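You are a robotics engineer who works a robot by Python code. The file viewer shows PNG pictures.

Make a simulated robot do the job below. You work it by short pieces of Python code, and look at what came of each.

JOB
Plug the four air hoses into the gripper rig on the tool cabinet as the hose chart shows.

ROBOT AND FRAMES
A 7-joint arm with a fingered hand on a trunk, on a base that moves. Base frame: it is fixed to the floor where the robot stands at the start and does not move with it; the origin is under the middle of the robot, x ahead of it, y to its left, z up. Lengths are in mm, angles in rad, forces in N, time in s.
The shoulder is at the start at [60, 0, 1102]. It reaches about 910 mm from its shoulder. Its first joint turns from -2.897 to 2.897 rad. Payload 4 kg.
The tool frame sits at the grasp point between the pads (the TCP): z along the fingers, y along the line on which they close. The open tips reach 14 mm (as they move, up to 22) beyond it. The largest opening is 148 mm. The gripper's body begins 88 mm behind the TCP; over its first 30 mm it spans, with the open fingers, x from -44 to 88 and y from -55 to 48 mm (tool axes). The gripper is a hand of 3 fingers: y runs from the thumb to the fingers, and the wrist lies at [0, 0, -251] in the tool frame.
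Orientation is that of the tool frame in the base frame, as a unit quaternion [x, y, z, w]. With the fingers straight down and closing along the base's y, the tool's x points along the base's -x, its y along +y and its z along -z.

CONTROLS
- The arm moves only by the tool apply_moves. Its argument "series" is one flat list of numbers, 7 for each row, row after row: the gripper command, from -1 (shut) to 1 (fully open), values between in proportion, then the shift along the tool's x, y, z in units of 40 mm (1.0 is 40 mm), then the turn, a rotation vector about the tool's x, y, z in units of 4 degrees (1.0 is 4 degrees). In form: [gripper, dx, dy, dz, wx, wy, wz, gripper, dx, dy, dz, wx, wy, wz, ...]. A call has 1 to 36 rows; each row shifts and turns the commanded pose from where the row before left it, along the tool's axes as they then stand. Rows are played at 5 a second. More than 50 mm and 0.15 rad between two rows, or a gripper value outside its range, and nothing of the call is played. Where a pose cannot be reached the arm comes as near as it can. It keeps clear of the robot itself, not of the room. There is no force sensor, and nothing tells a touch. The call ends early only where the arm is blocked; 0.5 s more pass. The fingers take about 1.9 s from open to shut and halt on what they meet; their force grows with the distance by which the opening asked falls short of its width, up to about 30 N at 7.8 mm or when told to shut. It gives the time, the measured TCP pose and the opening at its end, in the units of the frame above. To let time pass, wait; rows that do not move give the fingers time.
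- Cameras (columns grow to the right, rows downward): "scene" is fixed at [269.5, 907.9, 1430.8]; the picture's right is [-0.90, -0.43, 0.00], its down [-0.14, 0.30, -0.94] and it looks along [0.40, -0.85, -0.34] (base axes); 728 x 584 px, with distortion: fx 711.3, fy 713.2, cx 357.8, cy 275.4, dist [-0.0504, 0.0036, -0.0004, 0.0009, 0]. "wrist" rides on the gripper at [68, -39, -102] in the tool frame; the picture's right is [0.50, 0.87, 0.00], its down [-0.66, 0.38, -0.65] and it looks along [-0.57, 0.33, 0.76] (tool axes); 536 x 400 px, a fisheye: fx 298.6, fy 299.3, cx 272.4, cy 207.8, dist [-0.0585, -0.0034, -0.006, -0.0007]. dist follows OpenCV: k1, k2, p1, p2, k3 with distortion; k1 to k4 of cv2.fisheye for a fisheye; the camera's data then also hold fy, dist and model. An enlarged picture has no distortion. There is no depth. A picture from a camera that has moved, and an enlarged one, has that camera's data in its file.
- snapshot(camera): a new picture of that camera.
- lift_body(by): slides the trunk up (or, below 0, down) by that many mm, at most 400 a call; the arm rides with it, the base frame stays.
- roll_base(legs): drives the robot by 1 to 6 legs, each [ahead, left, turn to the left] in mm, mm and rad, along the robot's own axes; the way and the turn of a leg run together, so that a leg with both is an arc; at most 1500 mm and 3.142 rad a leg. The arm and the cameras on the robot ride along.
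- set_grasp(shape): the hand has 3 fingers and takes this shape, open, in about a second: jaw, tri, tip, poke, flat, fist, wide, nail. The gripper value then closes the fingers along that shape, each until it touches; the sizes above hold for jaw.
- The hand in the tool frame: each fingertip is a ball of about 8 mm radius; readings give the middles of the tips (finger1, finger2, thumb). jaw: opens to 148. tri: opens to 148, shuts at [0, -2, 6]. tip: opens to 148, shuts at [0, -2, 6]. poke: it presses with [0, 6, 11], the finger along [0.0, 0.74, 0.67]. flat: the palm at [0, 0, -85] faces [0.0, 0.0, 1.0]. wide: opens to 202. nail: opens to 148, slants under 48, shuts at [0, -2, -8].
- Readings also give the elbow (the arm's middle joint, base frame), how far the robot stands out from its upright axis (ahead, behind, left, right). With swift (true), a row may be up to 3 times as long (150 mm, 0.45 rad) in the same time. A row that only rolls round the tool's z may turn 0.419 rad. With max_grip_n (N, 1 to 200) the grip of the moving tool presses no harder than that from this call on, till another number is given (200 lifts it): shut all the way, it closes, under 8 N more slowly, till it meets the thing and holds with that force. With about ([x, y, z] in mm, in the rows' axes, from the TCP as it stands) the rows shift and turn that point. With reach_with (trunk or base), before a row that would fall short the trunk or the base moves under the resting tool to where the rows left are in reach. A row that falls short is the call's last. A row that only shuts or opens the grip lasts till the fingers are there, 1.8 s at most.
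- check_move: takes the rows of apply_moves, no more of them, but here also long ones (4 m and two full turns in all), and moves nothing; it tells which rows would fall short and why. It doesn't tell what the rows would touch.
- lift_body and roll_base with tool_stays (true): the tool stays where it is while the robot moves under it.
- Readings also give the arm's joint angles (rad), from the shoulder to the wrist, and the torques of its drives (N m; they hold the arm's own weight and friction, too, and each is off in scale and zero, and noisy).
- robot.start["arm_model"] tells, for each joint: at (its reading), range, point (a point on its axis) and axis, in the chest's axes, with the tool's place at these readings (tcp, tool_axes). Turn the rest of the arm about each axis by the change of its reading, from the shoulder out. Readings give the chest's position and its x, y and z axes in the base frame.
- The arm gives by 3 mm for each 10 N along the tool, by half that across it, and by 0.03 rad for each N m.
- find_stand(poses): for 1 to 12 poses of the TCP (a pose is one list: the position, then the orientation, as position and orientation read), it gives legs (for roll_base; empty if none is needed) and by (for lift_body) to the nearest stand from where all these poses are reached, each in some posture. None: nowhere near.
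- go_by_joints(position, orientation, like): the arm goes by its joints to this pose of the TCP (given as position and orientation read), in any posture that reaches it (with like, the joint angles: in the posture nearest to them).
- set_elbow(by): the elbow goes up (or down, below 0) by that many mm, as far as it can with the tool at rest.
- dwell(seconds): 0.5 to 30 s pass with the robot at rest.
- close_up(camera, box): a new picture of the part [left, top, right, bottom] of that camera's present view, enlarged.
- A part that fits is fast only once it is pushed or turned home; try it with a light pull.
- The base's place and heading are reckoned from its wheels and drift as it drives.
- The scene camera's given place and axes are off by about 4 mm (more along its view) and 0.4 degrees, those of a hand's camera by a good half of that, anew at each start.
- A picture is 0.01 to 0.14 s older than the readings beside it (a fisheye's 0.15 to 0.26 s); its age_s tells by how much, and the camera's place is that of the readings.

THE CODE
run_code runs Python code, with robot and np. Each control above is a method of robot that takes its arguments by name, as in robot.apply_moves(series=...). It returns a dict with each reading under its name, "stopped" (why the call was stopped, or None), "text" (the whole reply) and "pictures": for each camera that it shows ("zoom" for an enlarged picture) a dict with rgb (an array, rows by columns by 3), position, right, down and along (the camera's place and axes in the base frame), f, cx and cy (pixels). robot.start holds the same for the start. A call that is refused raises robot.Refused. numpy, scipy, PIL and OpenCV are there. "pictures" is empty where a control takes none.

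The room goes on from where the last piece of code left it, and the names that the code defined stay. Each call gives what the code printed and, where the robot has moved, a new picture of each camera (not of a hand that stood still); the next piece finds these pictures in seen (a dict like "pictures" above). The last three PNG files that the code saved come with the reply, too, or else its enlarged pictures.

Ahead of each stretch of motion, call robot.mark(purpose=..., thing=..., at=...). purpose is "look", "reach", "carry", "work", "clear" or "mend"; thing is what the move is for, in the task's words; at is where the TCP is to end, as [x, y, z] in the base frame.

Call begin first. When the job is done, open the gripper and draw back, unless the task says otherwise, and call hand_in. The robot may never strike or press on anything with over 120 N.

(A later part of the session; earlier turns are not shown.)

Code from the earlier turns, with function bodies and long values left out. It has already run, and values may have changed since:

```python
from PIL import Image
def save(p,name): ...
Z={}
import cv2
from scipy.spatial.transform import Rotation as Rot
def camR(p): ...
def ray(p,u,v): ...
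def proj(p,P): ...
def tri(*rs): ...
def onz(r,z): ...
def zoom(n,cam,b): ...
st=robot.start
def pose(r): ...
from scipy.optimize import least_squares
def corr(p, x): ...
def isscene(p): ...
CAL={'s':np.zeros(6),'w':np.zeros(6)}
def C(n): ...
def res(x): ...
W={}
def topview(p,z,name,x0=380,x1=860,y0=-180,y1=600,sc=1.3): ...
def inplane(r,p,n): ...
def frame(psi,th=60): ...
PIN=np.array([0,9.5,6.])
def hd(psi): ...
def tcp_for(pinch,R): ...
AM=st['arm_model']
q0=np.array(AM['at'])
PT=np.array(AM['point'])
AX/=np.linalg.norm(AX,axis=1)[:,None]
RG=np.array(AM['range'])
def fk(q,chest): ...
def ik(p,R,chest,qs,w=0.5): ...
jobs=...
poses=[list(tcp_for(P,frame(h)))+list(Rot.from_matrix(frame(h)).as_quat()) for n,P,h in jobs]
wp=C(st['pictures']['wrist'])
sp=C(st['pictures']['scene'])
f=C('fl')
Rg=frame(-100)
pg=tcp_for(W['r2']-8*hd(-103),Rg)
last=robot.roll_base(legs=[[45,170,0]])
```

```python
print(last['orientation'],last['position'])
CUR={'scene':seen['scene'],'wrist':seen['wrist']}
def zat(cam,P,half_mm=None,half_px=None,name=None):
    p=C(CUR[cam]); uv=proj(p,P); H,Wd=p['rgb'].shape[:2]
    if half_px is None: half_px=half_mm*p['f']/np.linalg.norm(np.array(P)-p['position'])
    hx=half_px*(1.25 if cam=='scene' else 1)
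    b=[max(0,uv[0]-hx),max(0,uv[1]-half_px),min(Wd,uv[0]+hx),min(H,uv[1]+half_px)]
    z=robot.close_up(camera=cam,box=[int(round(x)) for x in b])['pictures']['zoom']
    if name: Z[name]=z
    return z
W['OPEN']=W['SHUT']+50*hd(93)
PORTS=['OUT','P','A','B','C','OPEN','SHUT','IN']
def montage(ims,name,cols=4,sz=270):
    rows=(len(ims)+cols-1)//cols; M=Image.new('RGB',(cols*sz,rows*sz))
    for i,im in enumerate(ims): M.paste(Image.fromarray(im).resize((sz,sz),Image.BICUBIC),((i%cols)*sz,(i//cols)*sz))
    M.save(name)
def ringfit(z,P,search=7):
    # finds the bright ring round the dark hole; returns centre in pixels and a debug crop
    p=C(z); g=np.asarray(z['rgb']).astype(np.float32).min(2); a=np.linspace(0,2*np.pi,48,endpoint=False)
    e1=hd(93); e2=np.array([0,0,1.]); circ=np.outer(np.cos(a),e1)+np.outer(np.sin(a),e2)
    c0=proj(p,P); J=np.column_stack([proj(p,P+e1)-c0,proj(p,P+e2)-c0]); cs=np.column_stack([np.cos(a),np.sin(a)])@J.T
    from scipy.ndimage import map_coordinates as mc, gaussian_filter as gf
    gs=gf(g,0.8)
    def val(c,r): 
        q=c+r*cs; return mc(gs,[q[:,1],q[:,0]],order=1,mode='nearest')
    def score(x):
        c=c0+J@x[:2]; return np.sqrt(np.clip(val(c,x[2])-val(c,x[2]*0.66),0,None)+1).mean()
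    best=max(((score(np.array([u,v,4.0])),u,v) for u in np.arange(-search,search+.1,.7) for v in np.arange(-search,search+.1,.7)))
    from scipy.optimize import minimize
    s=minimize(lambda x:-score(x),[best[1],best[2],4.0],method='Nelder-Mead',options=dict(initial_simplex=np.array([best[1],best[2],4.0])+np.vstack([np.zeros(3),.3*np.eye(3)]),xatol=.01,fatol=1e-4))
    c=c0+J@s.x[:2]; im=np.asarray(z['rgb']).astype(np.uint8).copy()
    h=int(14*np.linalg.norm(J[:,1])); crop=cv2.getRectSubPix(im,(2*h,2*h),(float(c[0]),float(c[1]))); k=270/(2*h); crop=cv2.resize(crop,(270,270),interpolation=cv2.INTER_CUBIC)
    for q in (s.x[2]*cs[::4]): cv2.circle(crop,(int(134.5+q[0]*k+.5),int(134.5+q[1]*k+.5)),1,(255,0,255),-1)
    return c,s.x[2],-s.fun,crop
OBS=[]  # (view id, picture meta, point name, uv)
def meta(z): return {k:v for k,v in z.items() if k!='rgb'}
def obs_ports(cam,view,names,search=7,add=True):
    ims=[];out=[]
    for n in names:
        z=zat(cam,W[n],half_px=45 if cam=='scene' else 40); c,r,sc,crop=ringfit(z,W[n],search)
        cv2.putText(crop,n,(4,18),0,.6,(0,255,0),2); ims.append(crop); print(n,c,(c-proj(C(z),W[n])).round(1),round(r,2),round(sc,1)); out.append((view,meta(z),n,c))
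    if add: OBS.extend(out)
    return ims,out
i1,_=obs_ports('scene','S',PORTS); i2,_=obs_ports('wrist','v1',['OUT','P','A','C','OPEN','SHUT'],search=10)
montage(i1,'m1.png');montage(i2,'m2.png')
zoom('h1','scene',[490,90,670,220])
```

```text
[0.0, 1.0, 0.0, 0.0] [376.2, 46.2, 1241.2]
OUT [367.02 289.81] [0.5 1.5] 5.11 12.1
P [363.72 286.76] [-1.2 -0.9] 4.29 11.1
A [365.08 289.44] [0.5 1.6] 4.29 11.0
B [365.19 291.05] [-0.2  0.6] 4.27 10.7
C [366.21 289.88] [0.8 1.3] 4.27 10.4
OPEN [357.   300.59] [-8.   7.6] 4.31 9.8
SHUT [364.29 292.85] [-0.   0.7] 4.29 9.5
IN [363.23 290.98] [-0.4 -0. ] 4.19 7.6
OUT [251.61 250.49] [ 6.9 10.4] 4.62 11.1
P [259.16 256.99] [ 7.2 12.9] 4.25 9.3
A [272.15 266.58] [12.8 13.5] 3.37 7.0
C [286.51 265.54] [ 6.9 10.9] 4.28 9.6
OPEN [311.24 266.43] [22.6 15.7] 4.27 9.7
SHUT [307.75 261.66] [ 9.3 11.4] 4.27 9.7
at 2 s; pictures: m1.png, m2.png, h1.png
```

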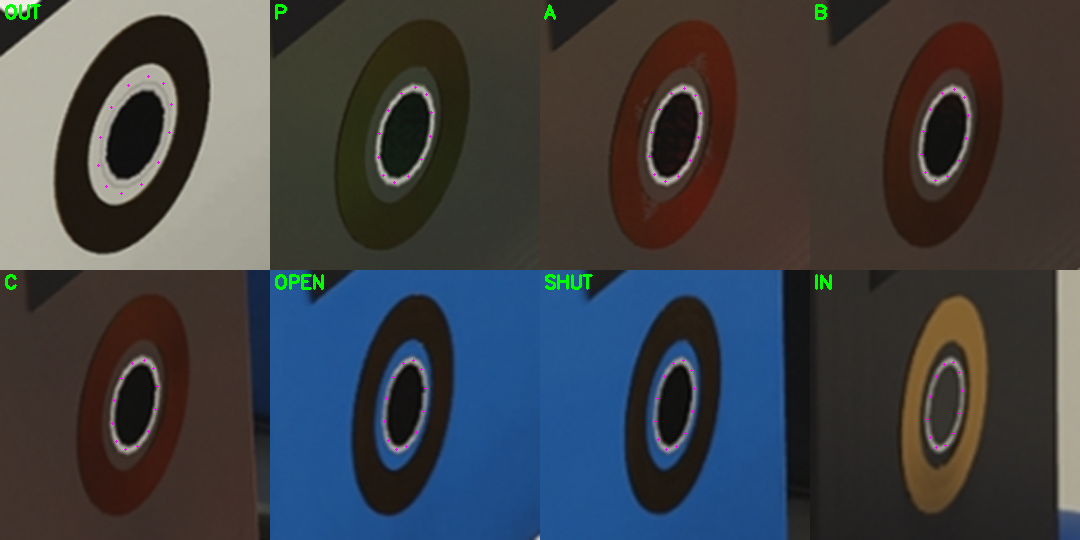

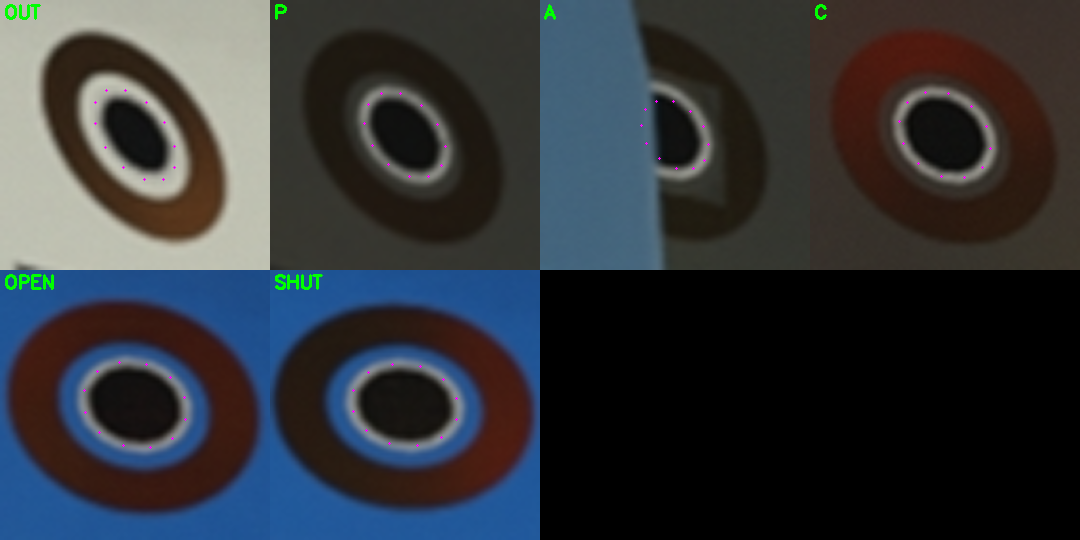

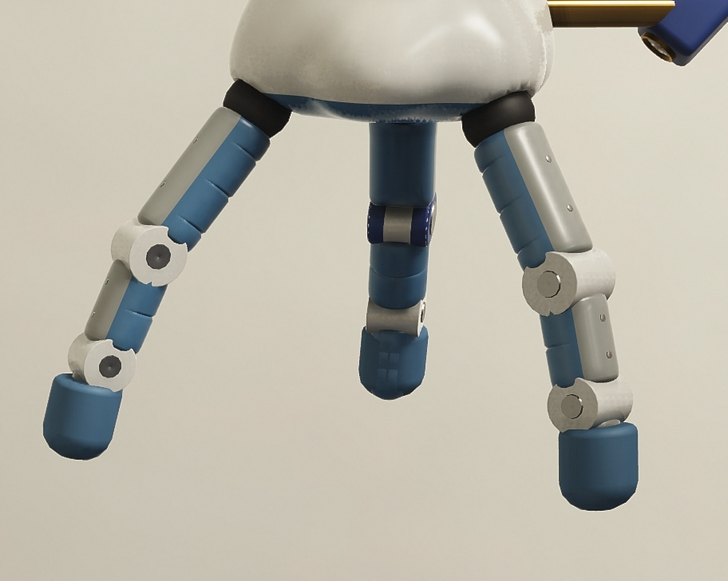

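```python
OBS=[o for o in OBS if not(o[0]=='v1' and o[2]=='A')]
HT={'h1':(pose(last),np.array(last['fingertips']))}
from scipy.interpolate import CubicSpline, PchipInterpolator
GW=[148.]
def gv(w): return float(np.clip(w/74.-1,-1,1))
def plan(wps,v=36.,wmax=0.125,start=None,ease=True,nmin=1):
    # wps: list of (position, rotation, opening); a smooth path through them, as rows
    p,R=start if start is not None else pose(last)
    P=[p]+[np.array(w[0],float) for w in wps]; RV=[np.zeros(3)]+[Rot.from_matrix(w[1]@R.T).as_rotvec() for w in wps]; G=[GW[0]]+[w[2] for w in wps]
    d=[max(np.linalg.norm(P[i+1]-P[i])/v,np.linalg.norm(RV[i+1]-RV[i])/wmax,1e-3) for i in range(len(wps))]
    s=np.r_[0,np.cumsum(d)]; f=PchipInterpolator(s,np.column_stack([P,RV,G]))
    n=max(nmin,int(np.ceil(s[-1]+(1.5 if ease and s[-1]>1 else 0))))
    while True:
        if ease and n>2:
            w=np.minimum(1,np.minimum(np.arange(n)+1,n-np.arange(n))/2.5); t=np.cumsum(w)/w.sum()*s[-1]
        else: t=np.linspace(0,s[-1],n+1)[1:]
        X=f(np.minimum(t,s[-1])); rows=[];pp,RR=p,R;path=[]
        for x in X:
            Rn=Rot.from_rotvec(x[3:6]).as_matrix()@R
            rows.append([gv(x[6])]+list(RR.T@(x[:3]-pp)/40)+list(Rot.from_matrix(RR.T@Rn).as_rotvec()/np.radians(4))); pp,RR=x[:3],Rn; path.append((pp,RR))
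        rows=np.array(rows)
        if np.linalg.norm(rows[:,1:4],axis=1).max()*40<48 and np.linalg.norm(rows[:,4:],axis=1).max()*np.radians(4)<0.145: return rows,path
        n+=1
def report(r):
    p,R=pose(r); z=R[:,2]
    print('t',r['time_s'],'stopped',r['stopped'],'tcp',p,'pinch',p+R@PIN,'head',round(np.degrees(np.arctan2(R[0,0],-R[1,0])),2),'lean',round(np.degrees(np.arccos(-z[2])),2),'roll',round(np.degrees(np.arcsin(R[2,0])),2),'w',r['grip_width'])
    print('  tips',r['fingertips'],'\n  q',r['joint angles'],'elbow',r['elbow'],'\n  tq',r['joint torques'])
def play(rows,quiet=False,**kw):
    global last
    rows=np.array(rows,float)
    for i in range(0,len(rows),36):
        last=robot.apply_moves(series=[float(x) for x in rows[i:i+36].ravel()],**kw)
        if last['stopped']: print(last['text']); break
    GW[0]=(rows[-1,0]+1)*74
    if not quiet: report(last)
    return last
def check(rows): print(robot.check_move(series=[float(x) for x in np.array(rows)[:36].ravel()])['text'])
def go(wps,v=36.,nmin=1,ease=True,quiet=False,**kw):
    rows,_=plan(wps,v=v,nmin=nmin,ease=ease); return play(rows,quiet=quiet,**kw)
def fresh():
    for c in ('scene','wrist'): CUR[c]=robot.snapshot(camera=c)['pictures'][c]
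p1,R1=pose(last); hov=pg+[-3,0,70]
mid=p1+(hov-p1)*0.55+[0,0,25]; Rm=Rot.from_rotvec(Rot.from_matrix(Rg@R1.T).as_rotvec()*0.6).as_matrix()@R1
rows,_=plan([(mid,Rm,60),(hov,Rg,36),(pg,Rg,36)]); print(len(rows)); check(rows)
robot.mark(purpose='reach',thing='red hose plug',at=[float(v) for v in pg])
go([(mid,Rm,36)]); print(last['pictures'].keys())
```

```text
14
every row is in reach
fingertips at the last pose, as now bent (base frame): [[591.0, 88.0, 943.0], [730.0, 63.0, 943.0], [650.0, 15.0, 1049.0]]
t 3.7 stopped None tcp [ 527.4   52.  1161.9] pinch [ 527.62   56.11 1151.45] head -96.05 lean 36.26 roll 1.16 w 47.2
  tips [[25.0, 15.2, 6.7], [-24.6, 14.6, 6.3], [-0.1, -37.1, 6.0]] 
  q [-0.52, 0.297, -0.571, 1.592, -0.478, 1.389, -1.4] elbow [227.7, 216.5, 1415.4] 
  tq [-0.5, -10.69, -1.23, -5.68, -0.69, 0.08, 0.05]
dict_keys([])
at 4 s; pictures: scene, wrist
```

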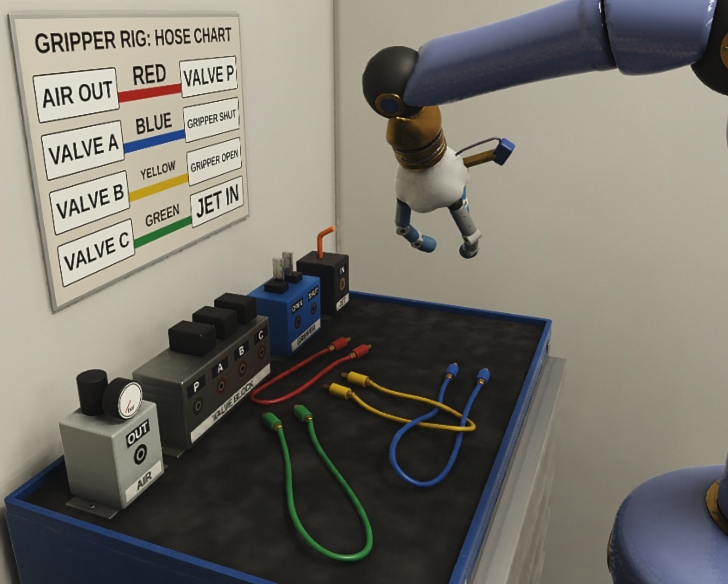

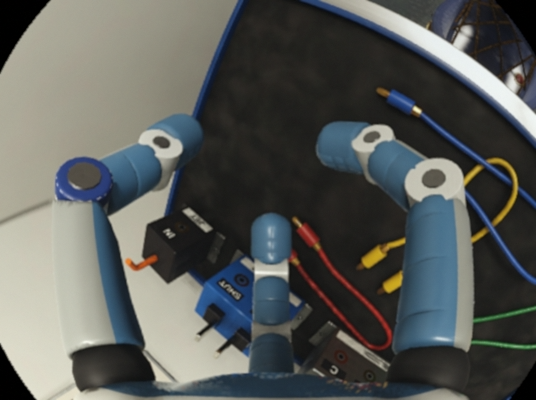

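```python
r=robot.snapshot(camera='wrist'); print(r.keys()); print(r['text'])
fresh()
i2,o2=obs_ports('wrist','v2',['SHUT','IN','C','B'],search=9,add=False); montage(i2,'m2.png')
zoom('h2','scene',[375,160,505,270]); zoom('h3','wrist',[120,60,420,300])
```

```text
dict_keys(['stopped', 'text', 'taken', 'pictures'])
taken
SHUT [283.91 262.24] [ 4.7 10.7] 4.33 9.5
IN [286.68 263.83] [-1.5  4.3] 4.28 10.0
C [243.63 234.2 ] [4.3 9.2] 4.33 9.7
B [238.76 279.66] [ 5.1 12.1] 4.32 9.9
at 4 s; pictures: m2.png, h2.png, h3.png
```

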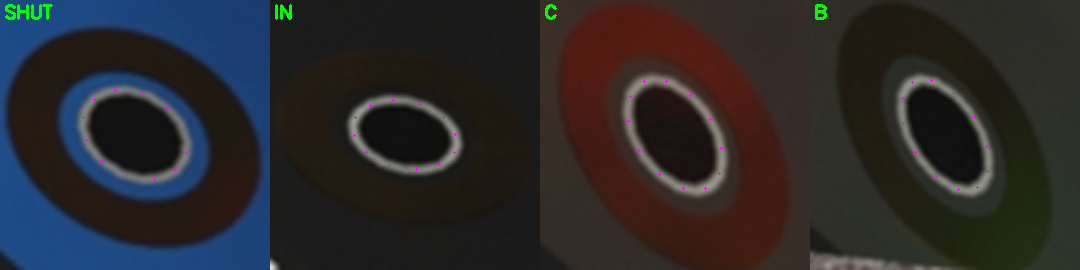

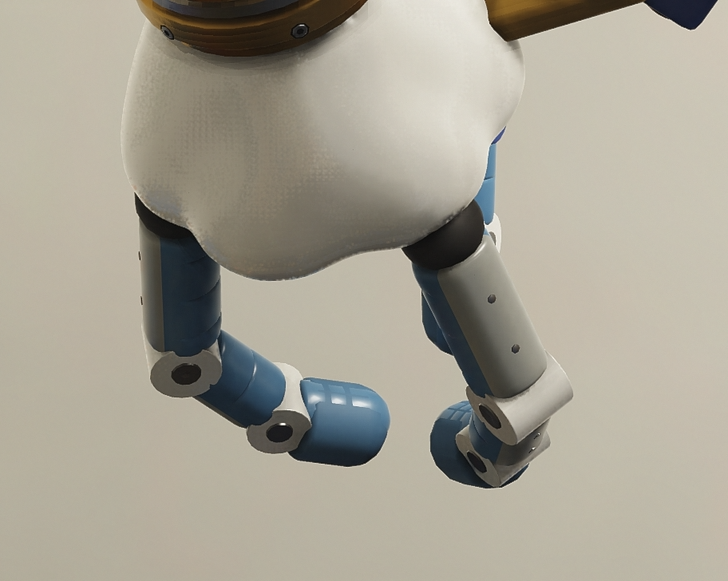

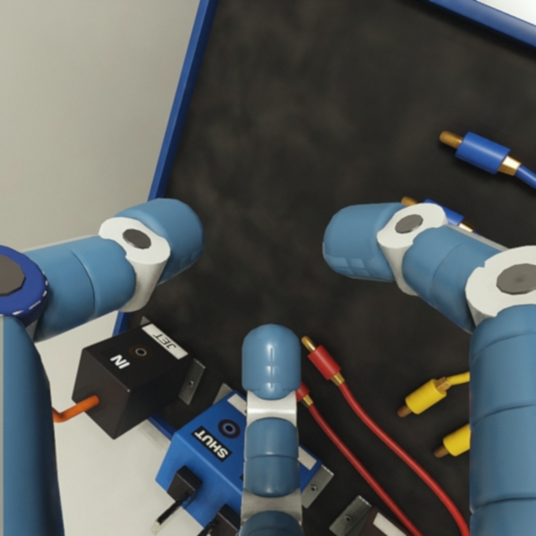

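```python
OBS.extend(o2)
last=robot.dwell(seconds=0.5); report(last); fresh()
zoom('h2','scene',[385,180,495,270]); zoom('h3','wrist',[290,90,490,290]); zoom('h4','wrist',[50,90,250,290])
```

```text
t 4.6 stopped None tcp [ 527.3   51.9 1162. ] pinch [ 527.52   56.01 1151.55] head -96.05 lean 36.26 roll 1.16 w 36.2
  tips [[22.2, 13.2, 6.3], [-21.7, 13.5, 5.9], [-0.4, -25.6, 6.3]] 
  q [-0.52, 0.295, -0.571, 1.592, -0.478, 1.389, -1.4] elbow [227.7, 216.5, 1415.4] 
  tq [-0.22, -10.19, -1.39, -6.18, -0.61, 0.2, 0.01]
at 5 s; pictures: scene, wrist, h2.png, h3.png, h4.png
```

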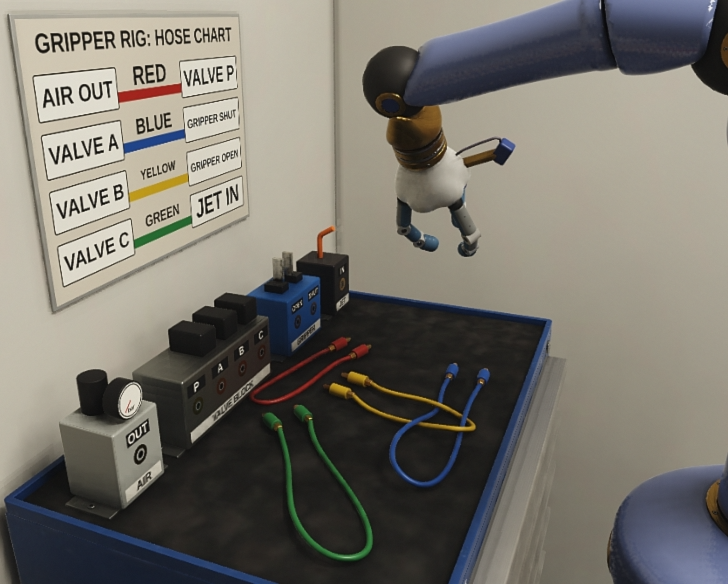

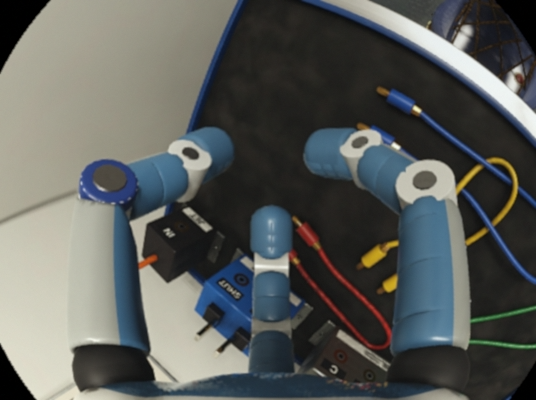

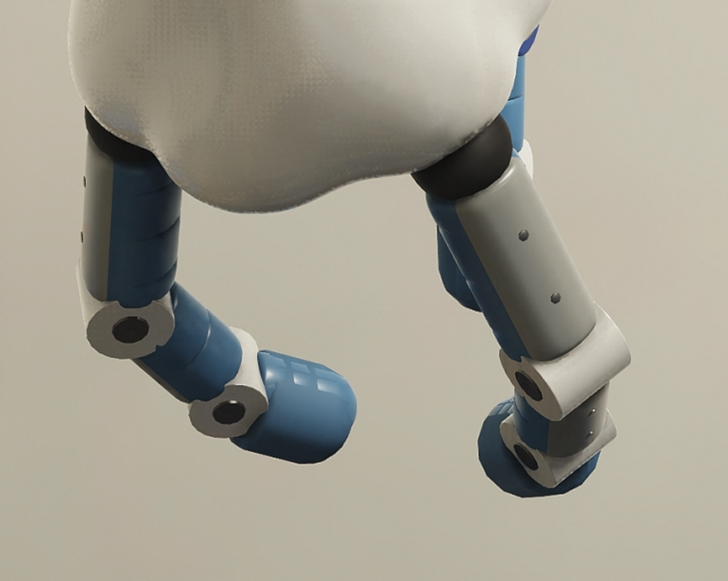

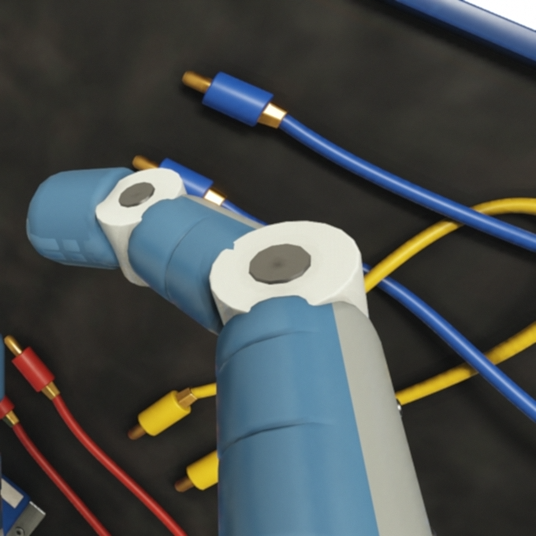

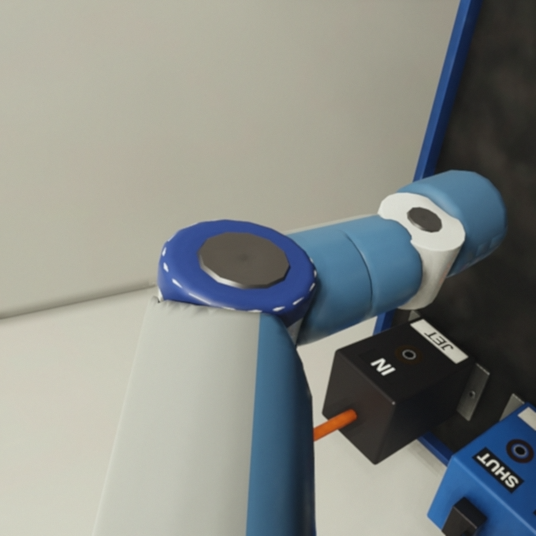

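```python
p2,R2=pose(last)
def fing(n,uv,ang,off):
    a=np.radians(ang); rad=R2@np.array([np.cos(a),np.sin(a),0]); nn=np.cross(R2[:,2],rad)
    r=ray(C(n),*uv); sg=np.sign((r[0]-p2)@nn); P=inplane(r,p2+sg*off*nn,nn); return np.array([(P-p2)@rad,(P-p2)@R2[:,2]])
for off in (9,10,11):
    print(off,'w f1 pip',fing('h3',(279,264),30,off),'dip',fing('h3',(136,194),30,off-1),'| th pip',fing('h4',(244,259),-90,off),'dip',fing('h4',(424,218),-90,off-1),'| s f2',fing('h2',(130,330),150,off),fing('h2',(229,412),150,off-1))
tp=p2+np.array(last['fingertips'])@R2.T
for n in ('h2','h3','h4'): print(n,Z[n]['f'],proj(C(n),tp),(tp-Z[n]['position'])@Z[n]['along'])
print('wrist',proj(C(CUR['scene']),p2-251*R2[:,2]),(p2-251*R2[:,2]-CUR['scene']['position'])@CUR['scene']['along'])
```

```text
9 w f1 pip [ 52.07 -40.69] dip [39.81 -7.62] | th pip [ 57.7  -42.89] dip [ 38.87 -14.57] | s f2 [ 53.23 -41.2 ] [41.46 -9.04]
10 w f1 pip [ 51.81 -41.73] dip [39.76 -9.2 ] | th pip [ 57.39 -43.93] dip [ 38.88 -16.08] | s f2 [ 53.06 -42.27] [ 41.3  -10.16]
11 w f1 pip [ 51.54 -42.77] dip [ 39.71 -10.78] | th pip [ 57.07 -44.97] dip [ 38.9  -17.59] | s f2 [ 52.88 -43.34] [ 41.15 -11.28]
h2 4594.1 [[520.72 439.89]
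 [318.29 410.4 ]
 [481.21 277.59]] [910.82 932.12 939.69]
h3 543.5 [[  73.62  221.57]
 [ -23.76  345.36]
 [-124.7   222.77]] [125.02 149.64 125.03]
h4 529.5 [[678.99 223.71]
 [584.12 344.3 ]
 [485.77 224.88]] [125.02 149.64 125.03]
wrist [397.32  82.41] 737.4951003124493
at 5 s; pictures: none, as the robot has not moved
```

```python
(pp,RR),ft=HT['h1']; ftv=ft.copy(); ftv[:,:2]*=(82+2.3)/82
KN=[]
dep=lambda n,P:(np.array(P)-Z[n]['position'])@Z[n]['along']
for uv,t in zip([(598,511),(79,459),(393,400)],ftv):
    P=pp+RR@t; KN.append((meta(Z['h1']),(uv[0],uv[1]-8.3*Z['h1']['f']/dep('h1',P)),P,1.0))
def bundle(verbose=True):
    views=sorted({o[0] for o in OBS if o[0]!='S'}); n0=12+3*len(PORTS)
    def res(x):
        r=[]; Pw=dict(zip(PORTS,x[12:n0].reshape(-1,3))); vv=dict(zip(views,x[n0:].reshape(-1,6)))
        for v,mt,n,uv in OBS:
            c=corr(mt,x[:6]) if v=='S' else corr(mt,x[6:12]+vv[v])
            d=np.linalg.norm(Pw[n]-c['position']); r+=list((proj(c,Pw[n])-uv)*d/mt['f']/(0.12+d*0.0001))
        for mt,uv,P,sg in KN:
            c=corr(mt,x[:6] if isscene(mt) else x[6:12]); d=np.linalg.norm(P-c['position']); r+=list((proj(c,P)-uv)*d/mt['f']/sg)
        A=np.array([Pw[n] for n in PORTS]); r+=list((A[:,2]-np.polyval(np.polyfit(A[:,1],A[:,2],1),A[:,1]))/0.2)+list((A[:,0]-np.polyval(np.polyfit(A[:,1],A[:,0],1),A[:,1]))/0.5)
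        r+=[np.polyfit(A[:,1],A[:,2],1)[0]/0.002]
        r+=list(x[:3]/0.45)+list(x[3:6]/5)+list(x[6:9]/0.25)+list(x[9:12]/2.5)
        for v in views: r+=list(vv[v][:3]/0.08)+list(vv[v][3:]/0.5)
        return np.array(r)
    x0=np.r_[CAL['s'],CAL['w'],np.array([W[n] for n in PORTS]).ravel(),np.zeros(6*len(views))]
    s=least_squares(res,x0); x=s.x; CAL['s'],CAL['w']=x[:6],x[6:12]
    for n,P in zip(PORTS,x[12:n0].reshape(-1,3)): W[n]=P
    sd=np.sqrt(np.diag(np.linalg.inv(s.jac.T@s.jac)))
    if verbose:
        print('cost',round(s.cost,1),len(s.fun),'S',x[:6],'W',x[6:12],'sdW',sd[6:12])
        for i,n in enumerate(PORTS): print(n,W[n],sd[12+3*i:15+3*i])
        print(dict(zip(views,x[n0:].reshape(-1,6).round(2).tolist())))
    return s
s=bundle(); print(s.fun[:2*len(OBS)+6])
zat('wrist',W['b2'],half_px=33,name='pb');save(Z['pb'],'pb.png')
zat('wrist',W['r2'],half_px=33,name='pr');save(Z['pr'],'pr.png')
zat('scene',W['r2'],half_px=30,name='sr');save(Z['sr'],'sr.png')
```

```text
cost 6.0 81 S [-0.04  0.44  0.32  2.24  6.56  3.05] W [ 0.06 -0.05  0.11  0.02  1.72  1.07] sdW [0.16 0.16 0.15 1.81 1.68 1.64]
OUT [ 724.9   442.32 1012.07] [2.56 2.23 1.72]
P [ 730.5   337.9  1012.01] [2.34 1.99 1.63]
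A [ 733.28  288.02 1011.99] [2.27 1.94 1.61]
B [ 735.99  238.19 1011.97] [2.14 1.77 1.57]
C [ 738.69  188.3  1011.93] [2.09 1.68 1.55]
OPEN [ 744.45   80.37 1011.9 ] [1.98 1.56 1.53]
SHUT [ 747.37   26.41 1011.9 ] [1.95 1.54 1.53]
IN [ 753.52  -87.03 1011.75] [1.98 1.75 1.57]
{'v1': [0.07, 0.0, 0.04, 0.0, -0.35, -0.04], 'v2': [-0.07, -0.01, -0.03, -0.0, 0.42, 0.08]}
[ 0.03  0.05 -0.09 -0.09  0.02  0.02  0.01 -0.02  0.09  0.04 -0.09  0.01 -0.12  0.02  0.29 -0.17 -0.03  0.05  0.01 -0.08  0.21  0.2  -0.01 -0.08
 -0.18 -0.31  0.13  0.19 -0.03  0.21 -0.12 -0.1   0.03 -0.02  0.99  0.19 -0.1   0.78 -1.31 -0.13]
at 5 s; pictures: pb.png, pr.png, sr.png
```

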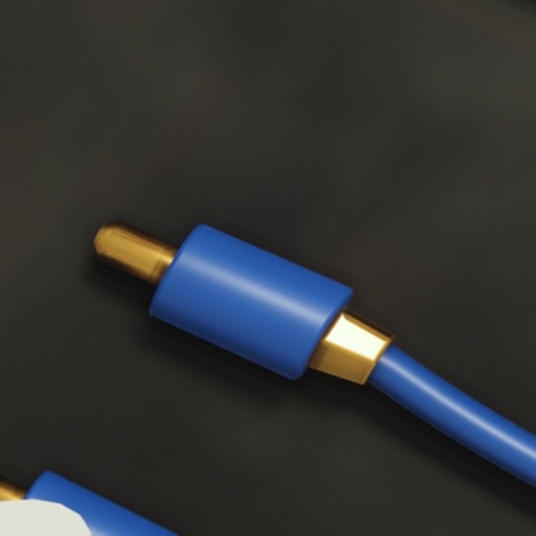

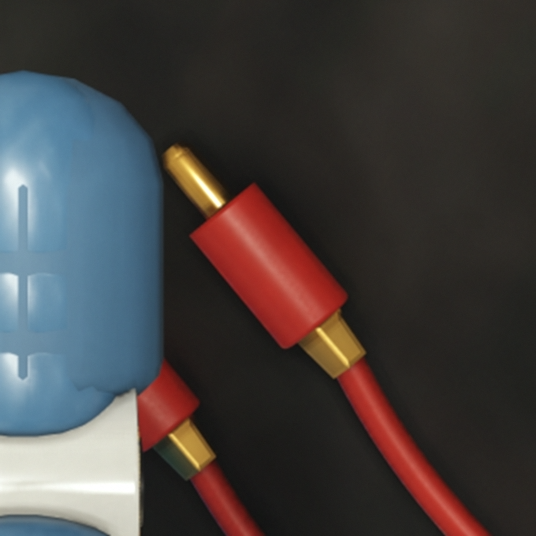

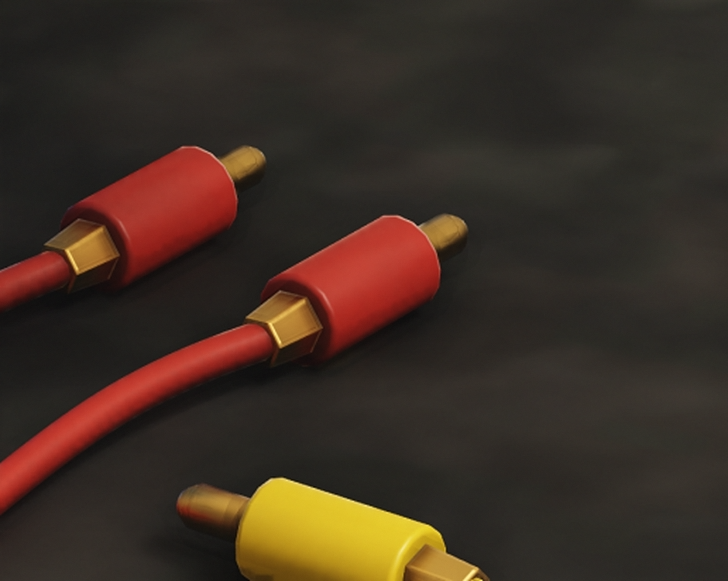

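```python
T,e1=tri(ray(C('pr'),171,147),ray(C('sr'),463,226)); N,e2=tri(ray(C('pr'),351,367),ray(C('sr'),262,345)); print(T,e1,N,e2,np.linalg.norm(T-N))
zax=(T[2]+N[2])/2
for n,pts,edges in [('pr',[(171,147),(223,210),(316,325),(351,367)],[(254,183),(191,236)]),('pb',[(96,238),(175,268),(325,336),(381,362)],[(202,224),(150,313)])]:
    A=np.array([onz(ray(C(n),*uv),zax) for uv in pts]); print(n,A,np.linalg.norm(np.diff(A,axis=0),axis=1)); d=A[0]-A[-1]; print('head',np.degrees(np.arctan2(d[1],d[0])))
    o,dd=ray(C(n),*edges[0]); ax=d/np.linalg.norm(d); nn=np.cross(ax,dd); nn/=np.linalg.norm(nn); print('rad',abs((A[1]-o)@nn)); o,dd=ray(C(n),*edges[1]); nn=np.cross(ax,dd); nn/=np.linalg.norm(nn); print('rad',abs((A[1]-o)@nn))
# block heights on the face plane
A=np.array([W[n] for n in PORTS]); k=np.polyfit(A[:,1],A[:,0],1); HEAD=np.degrees(np.arctan(-k[0])); print('face normal heading',HEAD)
for nm,n,uv in [('valve top corner','left',(436,161)),('valve bottom','left',(454,360)),('air top','left',(226,322)),('air bottom','left',(252,541)),('grip top','right',(322,314)),('grip bottom','right',(331,500)),('jet top','right',(484,192))]:
    print(nm,inplane(ray(C(n),*uv),W['B'],hd(HEAD)))
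```

```text
[651.07  28.29 969.5 ] [0.45, 0.45] [662.71  76.48 968.9 ] [0.06, 0.06] 49.58481556288867
pr [[650.73  28.22 969.2 ]
 [654.06  42.26 969.2 ]
 [660.31  67.3  969.2 ]
 [662.44  76.49 969.2 ]] [14.43 25.81  9.43]
head -103.63533401010726
rad 7.2578668075256925
rad 7.293010254274968
pb [[473.72  30.39 969.2 ]
 [471.57  44.22 969.2 ]
 [468.97  70.29 969.2 ]
 [468.11  79.69 969.2 ]] [14.   26.2   9.44]
head -83.50886599862346
rad 7.233053895894432
rad 7.460930631219583
face normal heading 3.09434064581951
valve top corner [ 729.26  362.68 1053.58]
valve bottom [729.22 363.49 969.2 ]
air top [ 723.09  476.92 1053.47]
air bottom [722.98 478.89 970.77]
grip top [ 742.92  110.01 1053.62]
grip bottom [743.01 108.42 968.68]
jet top [ 751.94  -56.87 1052.67]
at 5 s; pictures: none, as the robot has not moved
```

```python
TH=56.
PL={'r2':(np.array([650.9,28.25,969.2]),-103.6)}
def grasp_pose(name,up,skew=0,bias=0,back=35.7,th=None):
    T,h=PL[name]; R=frame(h+skew,th or TH); return tcp_for(T-back*hd(h)+bias*hd(h+90)+[0,0,up],R),R
pgr,Rgr=grasp_pose('r2',2)
robot.mark(purpose='reach',thing='red hose plug',at=[float(v) for v in pgr])
ph,Rh=grasp_pose('r2',32,7,-2)
pm,_=grasp_pose('r2',85,7,-18)
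rows,_=plan([(pm,Rh,34),(ph,Rh,34)]); check(rows); play(rows)
```

```text
every row is in reach
fingertips at the last pose, as now bent (base frame): [[637.0, 70.0, 998.0], [681.0, 64.0, 998.0], [656.0, 45.0, 1030.0]]
t 6.7 stopped None tcp [ 659.6   65.7 1009.8] pinch [659.61  66.06 998.57] head -96.57 lean 55.91 roll 0.15 w 33.9
  tips [[22.1, 12.1, 5.8], [-22.2, 12.2, 5.8], [0.4, -24.7, 5.5]] 
  q [-0.463, 0.969, -0.543, 1.192, -0.529, 1.326, -1.175] elbow [380.0, 285.2, 1267.4] 
  tq [-0.59, -17.37, -3.58, -4.8, -0.77, 0.3, 0.03]
at 7 s; pictures: scene, wrist
```

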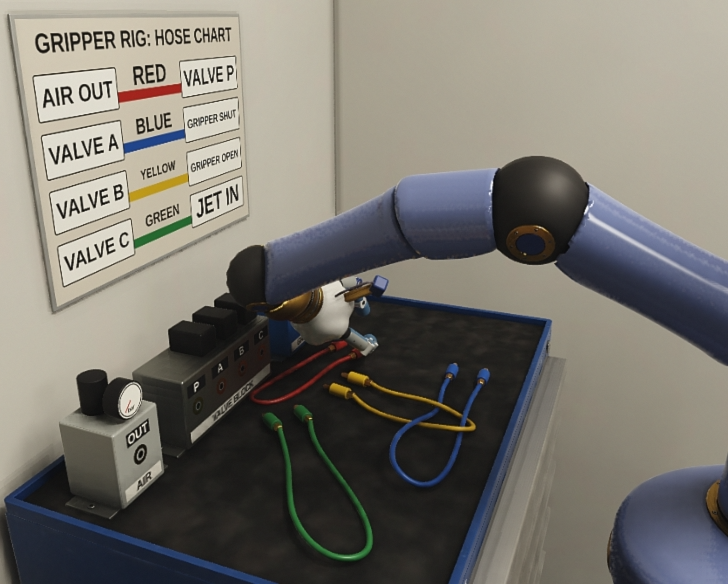

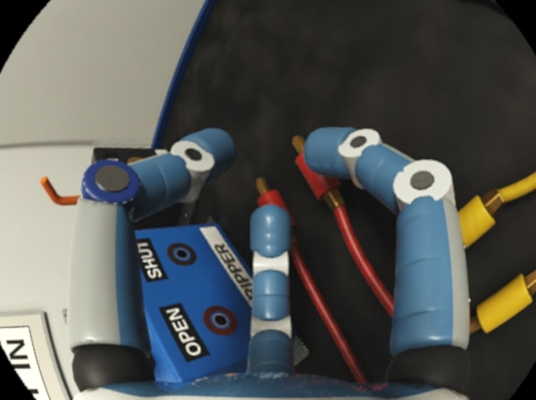

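```python
print('mid err',p2-mid,np.degrees(Rot.from_matrix(R2@Rm.T).as_rotvec()))
p3,R3=pose(last); print('err',p3-ph,np.degrees(Rot.from_matrix(R3@Rh.T).as_rotvec()))
def integ(rows,p,R,a):
    p=p.copy()
    for r in rows:
        w=np.array(r[4:])*np.radians(4); p=p+R@Rot.from_rotvec(a*w).as_matrix()@(np.array(r[1:4])*40); R=R@Rot.from_rotvec(w).as_matrix()
    return p
for a in (0,.5,1): print(a,p3-integ(rows,p2,R2,a))
print(robot.check_move(series=[gv(34),0,0,0,0,0,0]))
fresh(); print(CUR['wrist']['position']-R3@np.array([68,-39,-102]))
print('fk',fk(np.array(last['joint angles']),np.array(last['chest position']))[0],last['chest position'],last['chest axes'])
i2,o3=obs_ports('wrist','v3',['SHUT','OPEN'],search=7,add=False); montage(i2,'m2.png')
zat('wrist',W['r2'],half_px=60,name='pr');save(Z['pr'],'pr.png')
zat('scene',W['r2']+[0,0,15],half_px=40,name='sr');save(Z['sr'],'sr.png')
```

```text
mid err [-2.68 -2.59  0.7 ] [-0.25 -0.1   0.  ]
err [ 2.29  2.62 -2.63] [0.11 0.14 0.03]
0 [ 2.29  2.62 -2.63]
0.5 [ 2.43  5.61 -1.91]
1 [ 2.58  8.64 -1.3 ]
{'stopped': None, 'text': 'every row is in reach\nfingertips at the last pose, as now bent (base frame): [[637.0, 69.0, 999.0], [681.0, 64.0, 999.0], [656.0, 46.0, 1029.0]]', 'every row is in reach': '', 'fingertips at the last pose, as now bent (base frame)': [[637.0, 69.0, 999.0], [681.0, 64.0, 999.0], [656.0, 46.0, 1029.0]], 'pictures': {}}
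[ 657.96   64.95 1010.86]
fk [ 658.65   64.38 1010.45] [45.6, 170.1, 1101.2] [[1.0, -0.0007, 0.0], [0.0007, 1.0, -0.0001], [0.0, 0.0001, 1.0]]
SHUT [290.09 250.29] [-3.   2.2] 4.31 11.8
OPEN [292.05 247.19] [0.  6.9] 4.31 11.3
at 7 s; pictures: scene, wrist, m2.png, pr.png, sr.png
```

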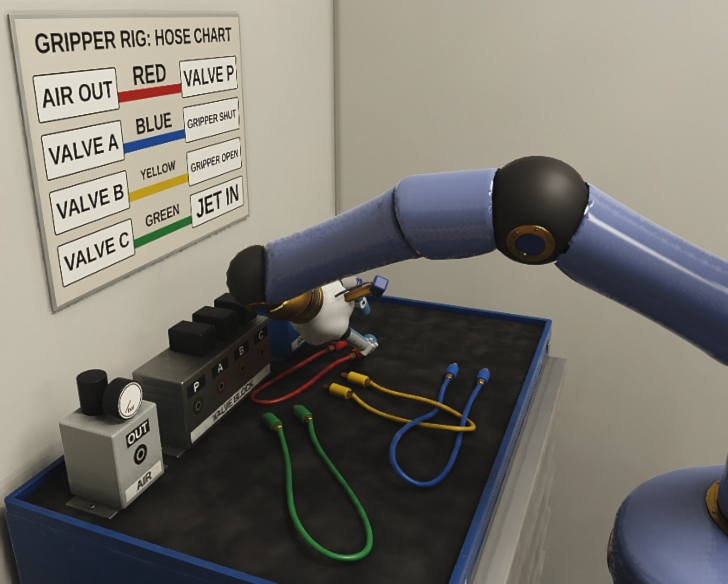

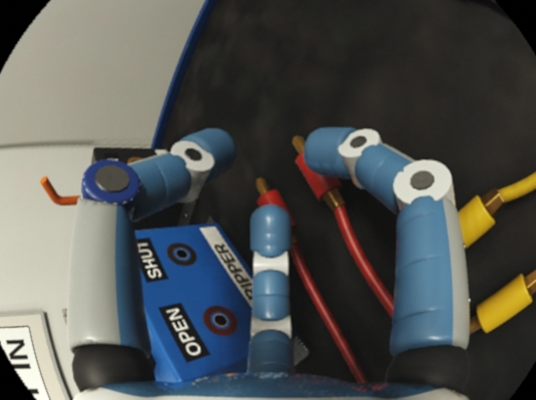

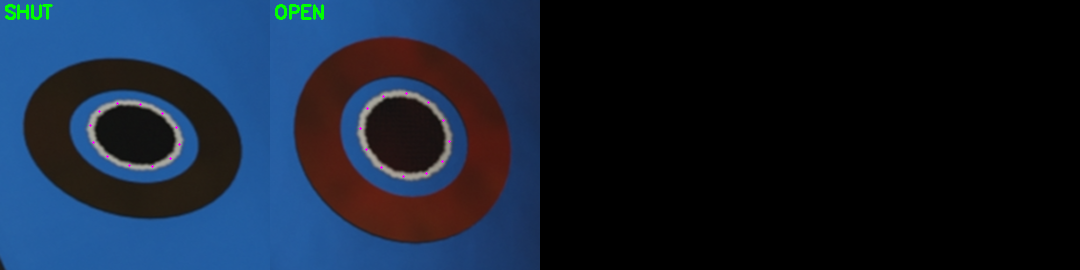

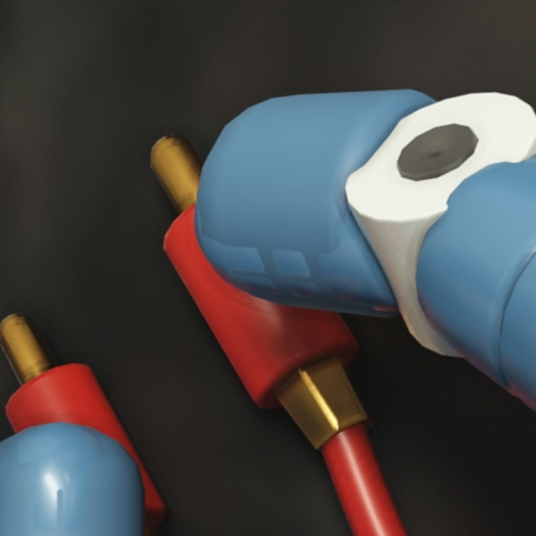

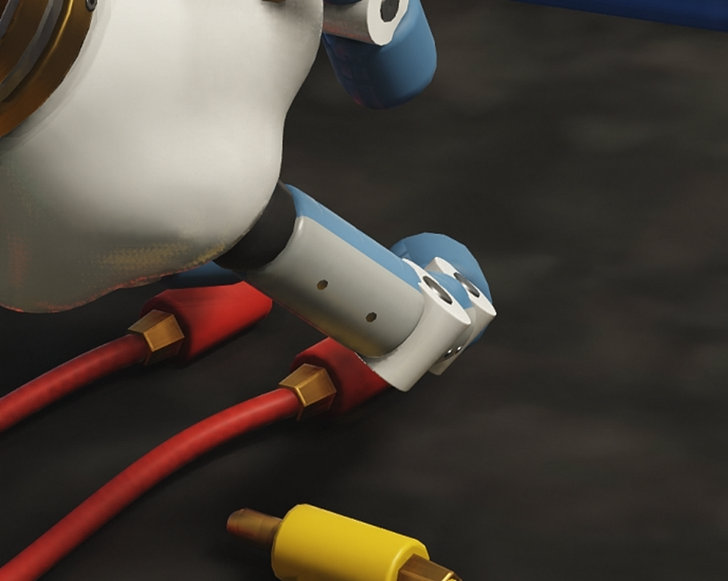

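```python
OBS.extend(o3)
CMD=[mid+(ph-p2)+np.array([-1.0,-.85,-.4]), Rh@R2.T@Rm]
ERR=[]
_plan=plan
def plan(wps,v=36.,wmax=0.125,start=None,ease=True,nmin=1): return _plan(wps,v=v,wmax=wmax,start=start if start is not None else (CMD[0].copy(),CMD[1].copy()),ease=ease,nmin=nmin)
def play(rows,quiet=False,**kw):
    global last
    rows=np.array(rows,float)
    for i in range(0,len(rows),36):
        last=robot.apply_moves(series=[float(x) for x in rows[i:i+36].ravel()],**kw)
        for r in rows[i:i+36]:
            CMD[0]=CMD[0]+CMD[1]@(r[1:4]*40); CMD[1]=CMD[1]@Rot.from_rotvec(r[4:]*np.radians(4)).as_matrix(); GW[0]=(r[0]+1)*74
        if last['stopped']: print(last['text']); break
    p,R=pose(last); e=p-CMD[0]; er=np.degrees(Rot.from_matrix(R@CMD[1].T).as_rotvec()); ERR.append(np.r_[e,er])
    if not quiet: report(last); print('  meas-cmd',e,er,'fk-cmd',fk(np.array(last['joint angles']),np.array([46,171,1102.]))[0]-CMD[0],'chest',last['chest position'])
    return last
from scipy.ndimage import map_coordinates as mc, gaussian_filter as gf
from matplotlib.path import Path as MPath
```

```text
Traceback (most recent call last):
  File "code20", line 19, in <module>
    from matplotlib.path import Path as MPath
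ModuleNotFoundError: No module named 'matplotlib'
at 7 s; pictures: none, as the robot has not moved
```

```python
from scipy.ndimage import map_coordinates as mc, gaussian_filter as gf
RB=7.4; RP=3.2
PROF={'body':[(14.0,RB-.7),(14.7,RB),(39.3,RB),(40.0,RB-.7)],'pin':[(0,1.9),(1.6,RP),(14.0,RP)],'nut':[(40,5.3),(49.5,4.0)]}
HUE={'r':(2,12),'y':(50,9),'g':(135,25),'b':(218,7)}
def axis(h,pt): return np.array([np.cos(np.radians(h))*np.cos(np.radians(pt)),np.sin(np.radians(h))*np.cos(np.radians(pt)),np.sin(np.radians(pt))])
def rings(x,part,n=72):
    a=axis(x[3],x[4]); e1=hd(x[3]+90); e2=np.cross(a,e1); t=np.linspace(0,2*np.pi,n,endpoint=False); c=np.outer(np.cos(t),e1)+np.outer(np.sin(t),e2)
    return np.vstack([x[:3]-s*a+r*c for s,r in PROF[part]])
def outline(cam,x,part,step):
    uv=proj(cam,rings(x,part)); idx=cv2.convexHull(uv.astype(np.float32),returnPoints=False)[:,0]; H=uv[idx]; Hn=np.roll(H,-1,0); L=np.linalg.norm(Hn-H,axis=1); cs=np.r_[0,np.cumsum(L)]
    s=np.arange(0,cs[-1],step); k=np.clip(np.searchsorted(cs,s,side='right')-1,0,len(H)-1); t=(s-cs[k])/L[k]
    q=H[k]+(Hn[k]-H[k])*t[:,None]; d=(Hn[k]-H[k])/L[k][:,None]; nn=np.column_stack([d[:,1],-d[:,0]]); nn*=np.sign(((q-H.mean(0))*nn).sum(1))[:,None]
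    return q,nn,idx[k],np.roll(idx,-1)[k],t,H
def inside(H,q,m=0): return np.array([cv2.pointPolygonTest(H.astype(np.float32),(float(a),float(b)),True)>-m for a,b in q])
def hsv(c):
    h=cv2.cvtColor((np.clip(c,0,255)/255).astype(np.float32)[None],cv2.COLOR_RGB2HSV)[0]; return h[:,0],h[:,1],h[:,2]
def edges(cam,x,col,rng_mm,parts=('body','pin')):
    sc=cam['f']/((x[:3]-cam['position'])@cam['along']); im=gf(np.asarray(cam['rgb']).astype(np.float32),(1,1,0)); Hh,Ww=im.shape[:2]; out=[]
    hb=outline(cam,x,'body',5)[5]; hp=outline(cam,x,'pin',5)[5]; hn=outline(cam,x,'nut',5)[5]
    for part in parts:
        q,nn,i0,i1,t,H=outline(cam,x,part,sc*0.7)
        ok=~inside(hb,q,sc*.8) if part=='pin' else ~inside(hn,q,sc*1.0)
        ss=np.arange(-rng_mm*sc-2,rng_mm*sc+2.01,0.5)
        for j in np.where(ok)[0]:
            pts=q[j]+ss[:,None]*nn[j]
            if pts.min()<4 or pts[:,0].max()>Ww-5 or pts[:,1].max()>Hh-5: continue
            samp=lambda P:np.column_stack([mc(im[...,c],[P[:,1],P[:,0]],order=1,mode='nearest') for c in range(3)])
            g=np.linalg.norm(samp(pts+nn[j])-samp(pts-nn[j]),axis=1); dd=max(3,.45*sc)
            hi,si,vi=hsv(samp(pts-dd*nn[j])); ho,so,vo=hsv(samp(pts+dd*nn[j]))
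            h0,hw=HUE[col] if part=='body' else (35,25)
            isin=lambda h,s,v:(np.abs((h-h0+180)%360-180)<hw)&(s>(.45 if part=='body' else .35))&(v>.13)
            occ=((np.abs(ho-206)<7)&(so>.25)&(so<.72)&(vo>.2))|((so<.15)&(vo>.5)&(OCCW[0]))
            good=isin(hi,si,vi)&~isin(ho,so,vo)&~occ
            if not good.any(): continue
            k=np.argmax(g*good)
            if g[k]<9 or k in (0,len(ss)-1) or g[k]<g[k-1]-.3 or g[k]<g[k+1]-.3: continue
            out.append((part,i0[j],i1[j],t[j],pts[k],nn[j],sc))
    return out
OCCW=[True]
def fitplug(cams,x0,col,prior=(20,20,20,30,30),rngs=(2.5,1.5,1,.6),show='fit.png',verbose=True):
    x=np.array(x0,float); x0=x.copy()
    for rg in rngs:
        E=[edges(c,x,col,rg) for c in cams]
        def res(x):
            r=[]
            for c,e in zip(cams,E):
                uv={p:proj(c,rings(x,p)) for p in ('body','pin')}
                r+=[((uv[p][a]*(1-t)+uv[p][b]*t-q)@n)/sc/0.25 for p,a,b,t,q,n,sc in e]
            return np.r_[r,(x-x0)/np.array(prior)]
        s=least_squares(res,x,loss='cauchy',f_scale=max(1,rg*1.5)); x=s.x
    sd=np.sqrt(np.diag(np.linalg.pinv(s.jac.T@s.jac)))*2
    if verbose: print('plug',x,'sd',sd,'n',[len(e) for e in E],'med',np.median(np.abs(s.fun))*.25)
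    if show: overlay(cams,x,show,E)
    return x
def overlay(cams,x,name,E=None,pts=()):
    ims=[]
    for i,c in enumerate(cams):
        im=np.asarray(c['rgb']).astype(np.uint8).copy()
        if x is not None:
          for part in PROF:
            for q in outline(c,x,part,7)[0]: cv2.circle(im,(int(round(q[0])),int(round(q[1]))),1,(255,255,255),-1)
        if E:
            for e in E[i]: cv2.circle(im,(int(round(e[4][0])),int(round(e[4][1]))),1,(0,255,255),-1)
        for P in pts:
            q=proj(c,P); cv2.drawMarker(im,(int(round(q[0])),int(round(q[1]))),(255,0,255),cv2.MARKER_CROSS,12,1)
        ims.append(im)
    H=max(i.shape[0] for i in ims); Image.fromarray(np.hstack([np.pad(i,((0,H-i.shape[0]),(0,0),(0,0))) for i in ims])).save(name)
import inspect
def bundle(verbose=True):
    global VV
    views=sorted({o[0] for o in OBS if o[0]!='S'}); n0=12+3*len(PORTS)
    def res(x):
        r=[]; Pw=dict(zip(PORTS,x[12:n0].reshape(-1,3))); vv=dict(zip(views,x[n0:].reshape(-1,6)))
        for v,mt,n,uv in OBS:
            c=corr(mt,x[:6]) if v=='S' else corr(mt,x[6:12]+vv[v])
            d=np.linalg.norm(Pw[n]-c['position']); r+=list((proj(c,Pw[n])-uv)*d/mt['f']/(0.08+d*0.00005))
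        for mt,uv,P,sg in KN:
            c=corr(mt,x[:6] if isscene(mt) else x[6:12]); d=np.linalg.norm(P-c['position']); r+=list((proj(c,P)-uv)*d/mt['f']/sg)
        A=np.array([Pw[n] for n in PORTS]); r+=list((A[:,2]-np.polyval(np.polyfit(A[:,1],A[:,2],1),A[:,1]))/0.1)+list((A[:,0]-np.polyval(np.polyfit(A[:,1],A[:,0],1),A[:,1]))/0.3)
        r+=[np.polyfit(A[:,1],A[:,2],1)[0]/0.002]+list((np.linalg.norm(np.diff(A[1:5],axis=0),axis=1)-50)/0.1)
        r+=list(x[:3]/0.45)+list(x[3:6]/5)+list(x[6:9]/0.25)+list(x[9:12]/2.5)
        for v in views: r+=list(vv[v][:3]/0.12)+list(vv[v][3:]/0.9)
        return np.array(r)
    x0=np.r_[CAL['s'],CAL['w'],np.array([W[n] for n in PORTS]).ravel(),np.zeros(6*len(views))]
    s=least_squares(res,x0); x=s.x; CAL['s'],CAL['w']=x[:6],x[6:12]
    for n,P in zip(PORTS,x[12:n0].reshape(-1,3)): W[n]=P
    sd=np.sqrt(np.diag(np.linalg.inv(s.jac.T@s.jac))); VV=dict(zip(views,x[n0:].reshape(-1,6)))
    if verbose:
        print('cost',round(s.cost,1),len(s.fun),'S',x[:6],'W',x[6:12],'sdW',sd[6:12])
        for i,n in enumerate(PORTS): print(n,W[n],sd[12+3*i:15+3*i])
        print({k:v.round(2).tolist() for k,v in VV.items()})
    return s
KN[:]=[(a,b,c,2.0) for a,b,c,d in KN]
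bundle()
cw=corr(Z['pr'],CAL['w']+VV['v3'])
x=fitplug([cw,C('zy')],[650.9,28.25,969.2,-103.6,0],'r')
```

```text
cost 4.6 94 S [-0.11  0.42  0.26  2.2   5.6   0.55] W [-0.02  0.04  0.08  0.23  1.87  1.83] sdW [0.16 0.14 0.16 1.78 1.6  1.53]
OUT [ 724.96  443.71 1011.88] [2.49 1.67 1.65]
P [ 730.55  339.16 1011.83] [2.22 1.65 1.55]
A [ 733.3   289.25 1011.82] [2.11 1.65 1.52]
B [ 736.02  239.34 1011.79] [2.   1.64 1.49]
C [ 738.69  189.43 1011.76] [1.92 1.64 1.46]
OPEN [ 744.41   81.57 1011.74] [1.78 1.58 1.43]
SHUT [ 747.3    27.64 1011.77] [1.74 1.56 1.43]
IN [ 753.35  -85.41 1011.69] [1.72 1.54 1.44]
{'v1': [0.1, -0.02, 0.05, 0.06, -0.61, -0.04], 'v2': [-0.08, 0.01, -0.03, 0.05, 0.53, -0.24], 'v3': [-0.02, 0.02, 0.0, -0.08, 0.32, 0.52]}
plug [ 651.83   30.11  969.23 -102.     -1.29] sd [0.28 0.33 0.33 0.63 0.73] n [72, 94] med 0.09190400250170612
at 7 s; pictures: fit.png
```

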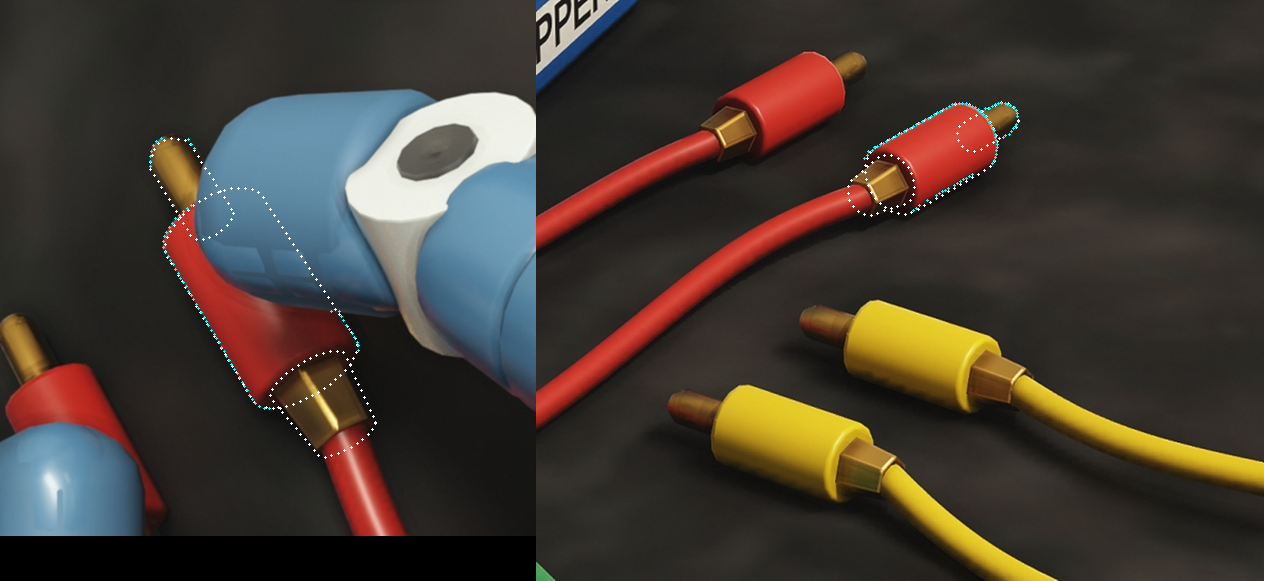

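```python
PL['r2']=(np.array([651.7,30.1,969.4]),-102.6)
print(CMD[0])
pa,Ra=grasp_pose('r2',18,7,-2); pb,Rb=grasp_pose('r2',4.8,7,-2)
go([(pa,Ra,34),(pb,Rb,34)],v=12)
fresh()
zat('wrist',PL['r2'][0]-25*hd(-102.6),half_px=85,name='pr');save(Z['pr'],'pr.png')
zat('scene',W['r2']+[0,10,10],half_px=40,name='sr');save(Z['sr'],'sr.png')
```

```text
[ 658.99   64.83 1011.33]
t 7.7 stopped None tcp [657.8  65.2 984.7] pinch [657.82  65.52 973.47] head -95.49 lean 56.11 roll 0.06 w 33.9
  tips [[22.1, 12.1, 5.8], [-22.2, 12.2, 5.8], [0.4, -24.7, 5.5]] 
  q [-0.469, 0.995, -0.536, 1.23, -0.534, 1.274, -1.136] elbow [381.8, 288.2, 1258.9] 
  tq [-0.18, -17.32, -3.57, -4.77, -0.76, 0.37, 0.02]
  meas-cmd [ 0.3   0.16 -0.73] [-0.1   0.07  0.11] fk-cmd [-0.11  0.2   0.42] chest [45.7, 170.2, 1101.2]
at 8 s; pictures: scene, wrist, pr.png, sr.png
```

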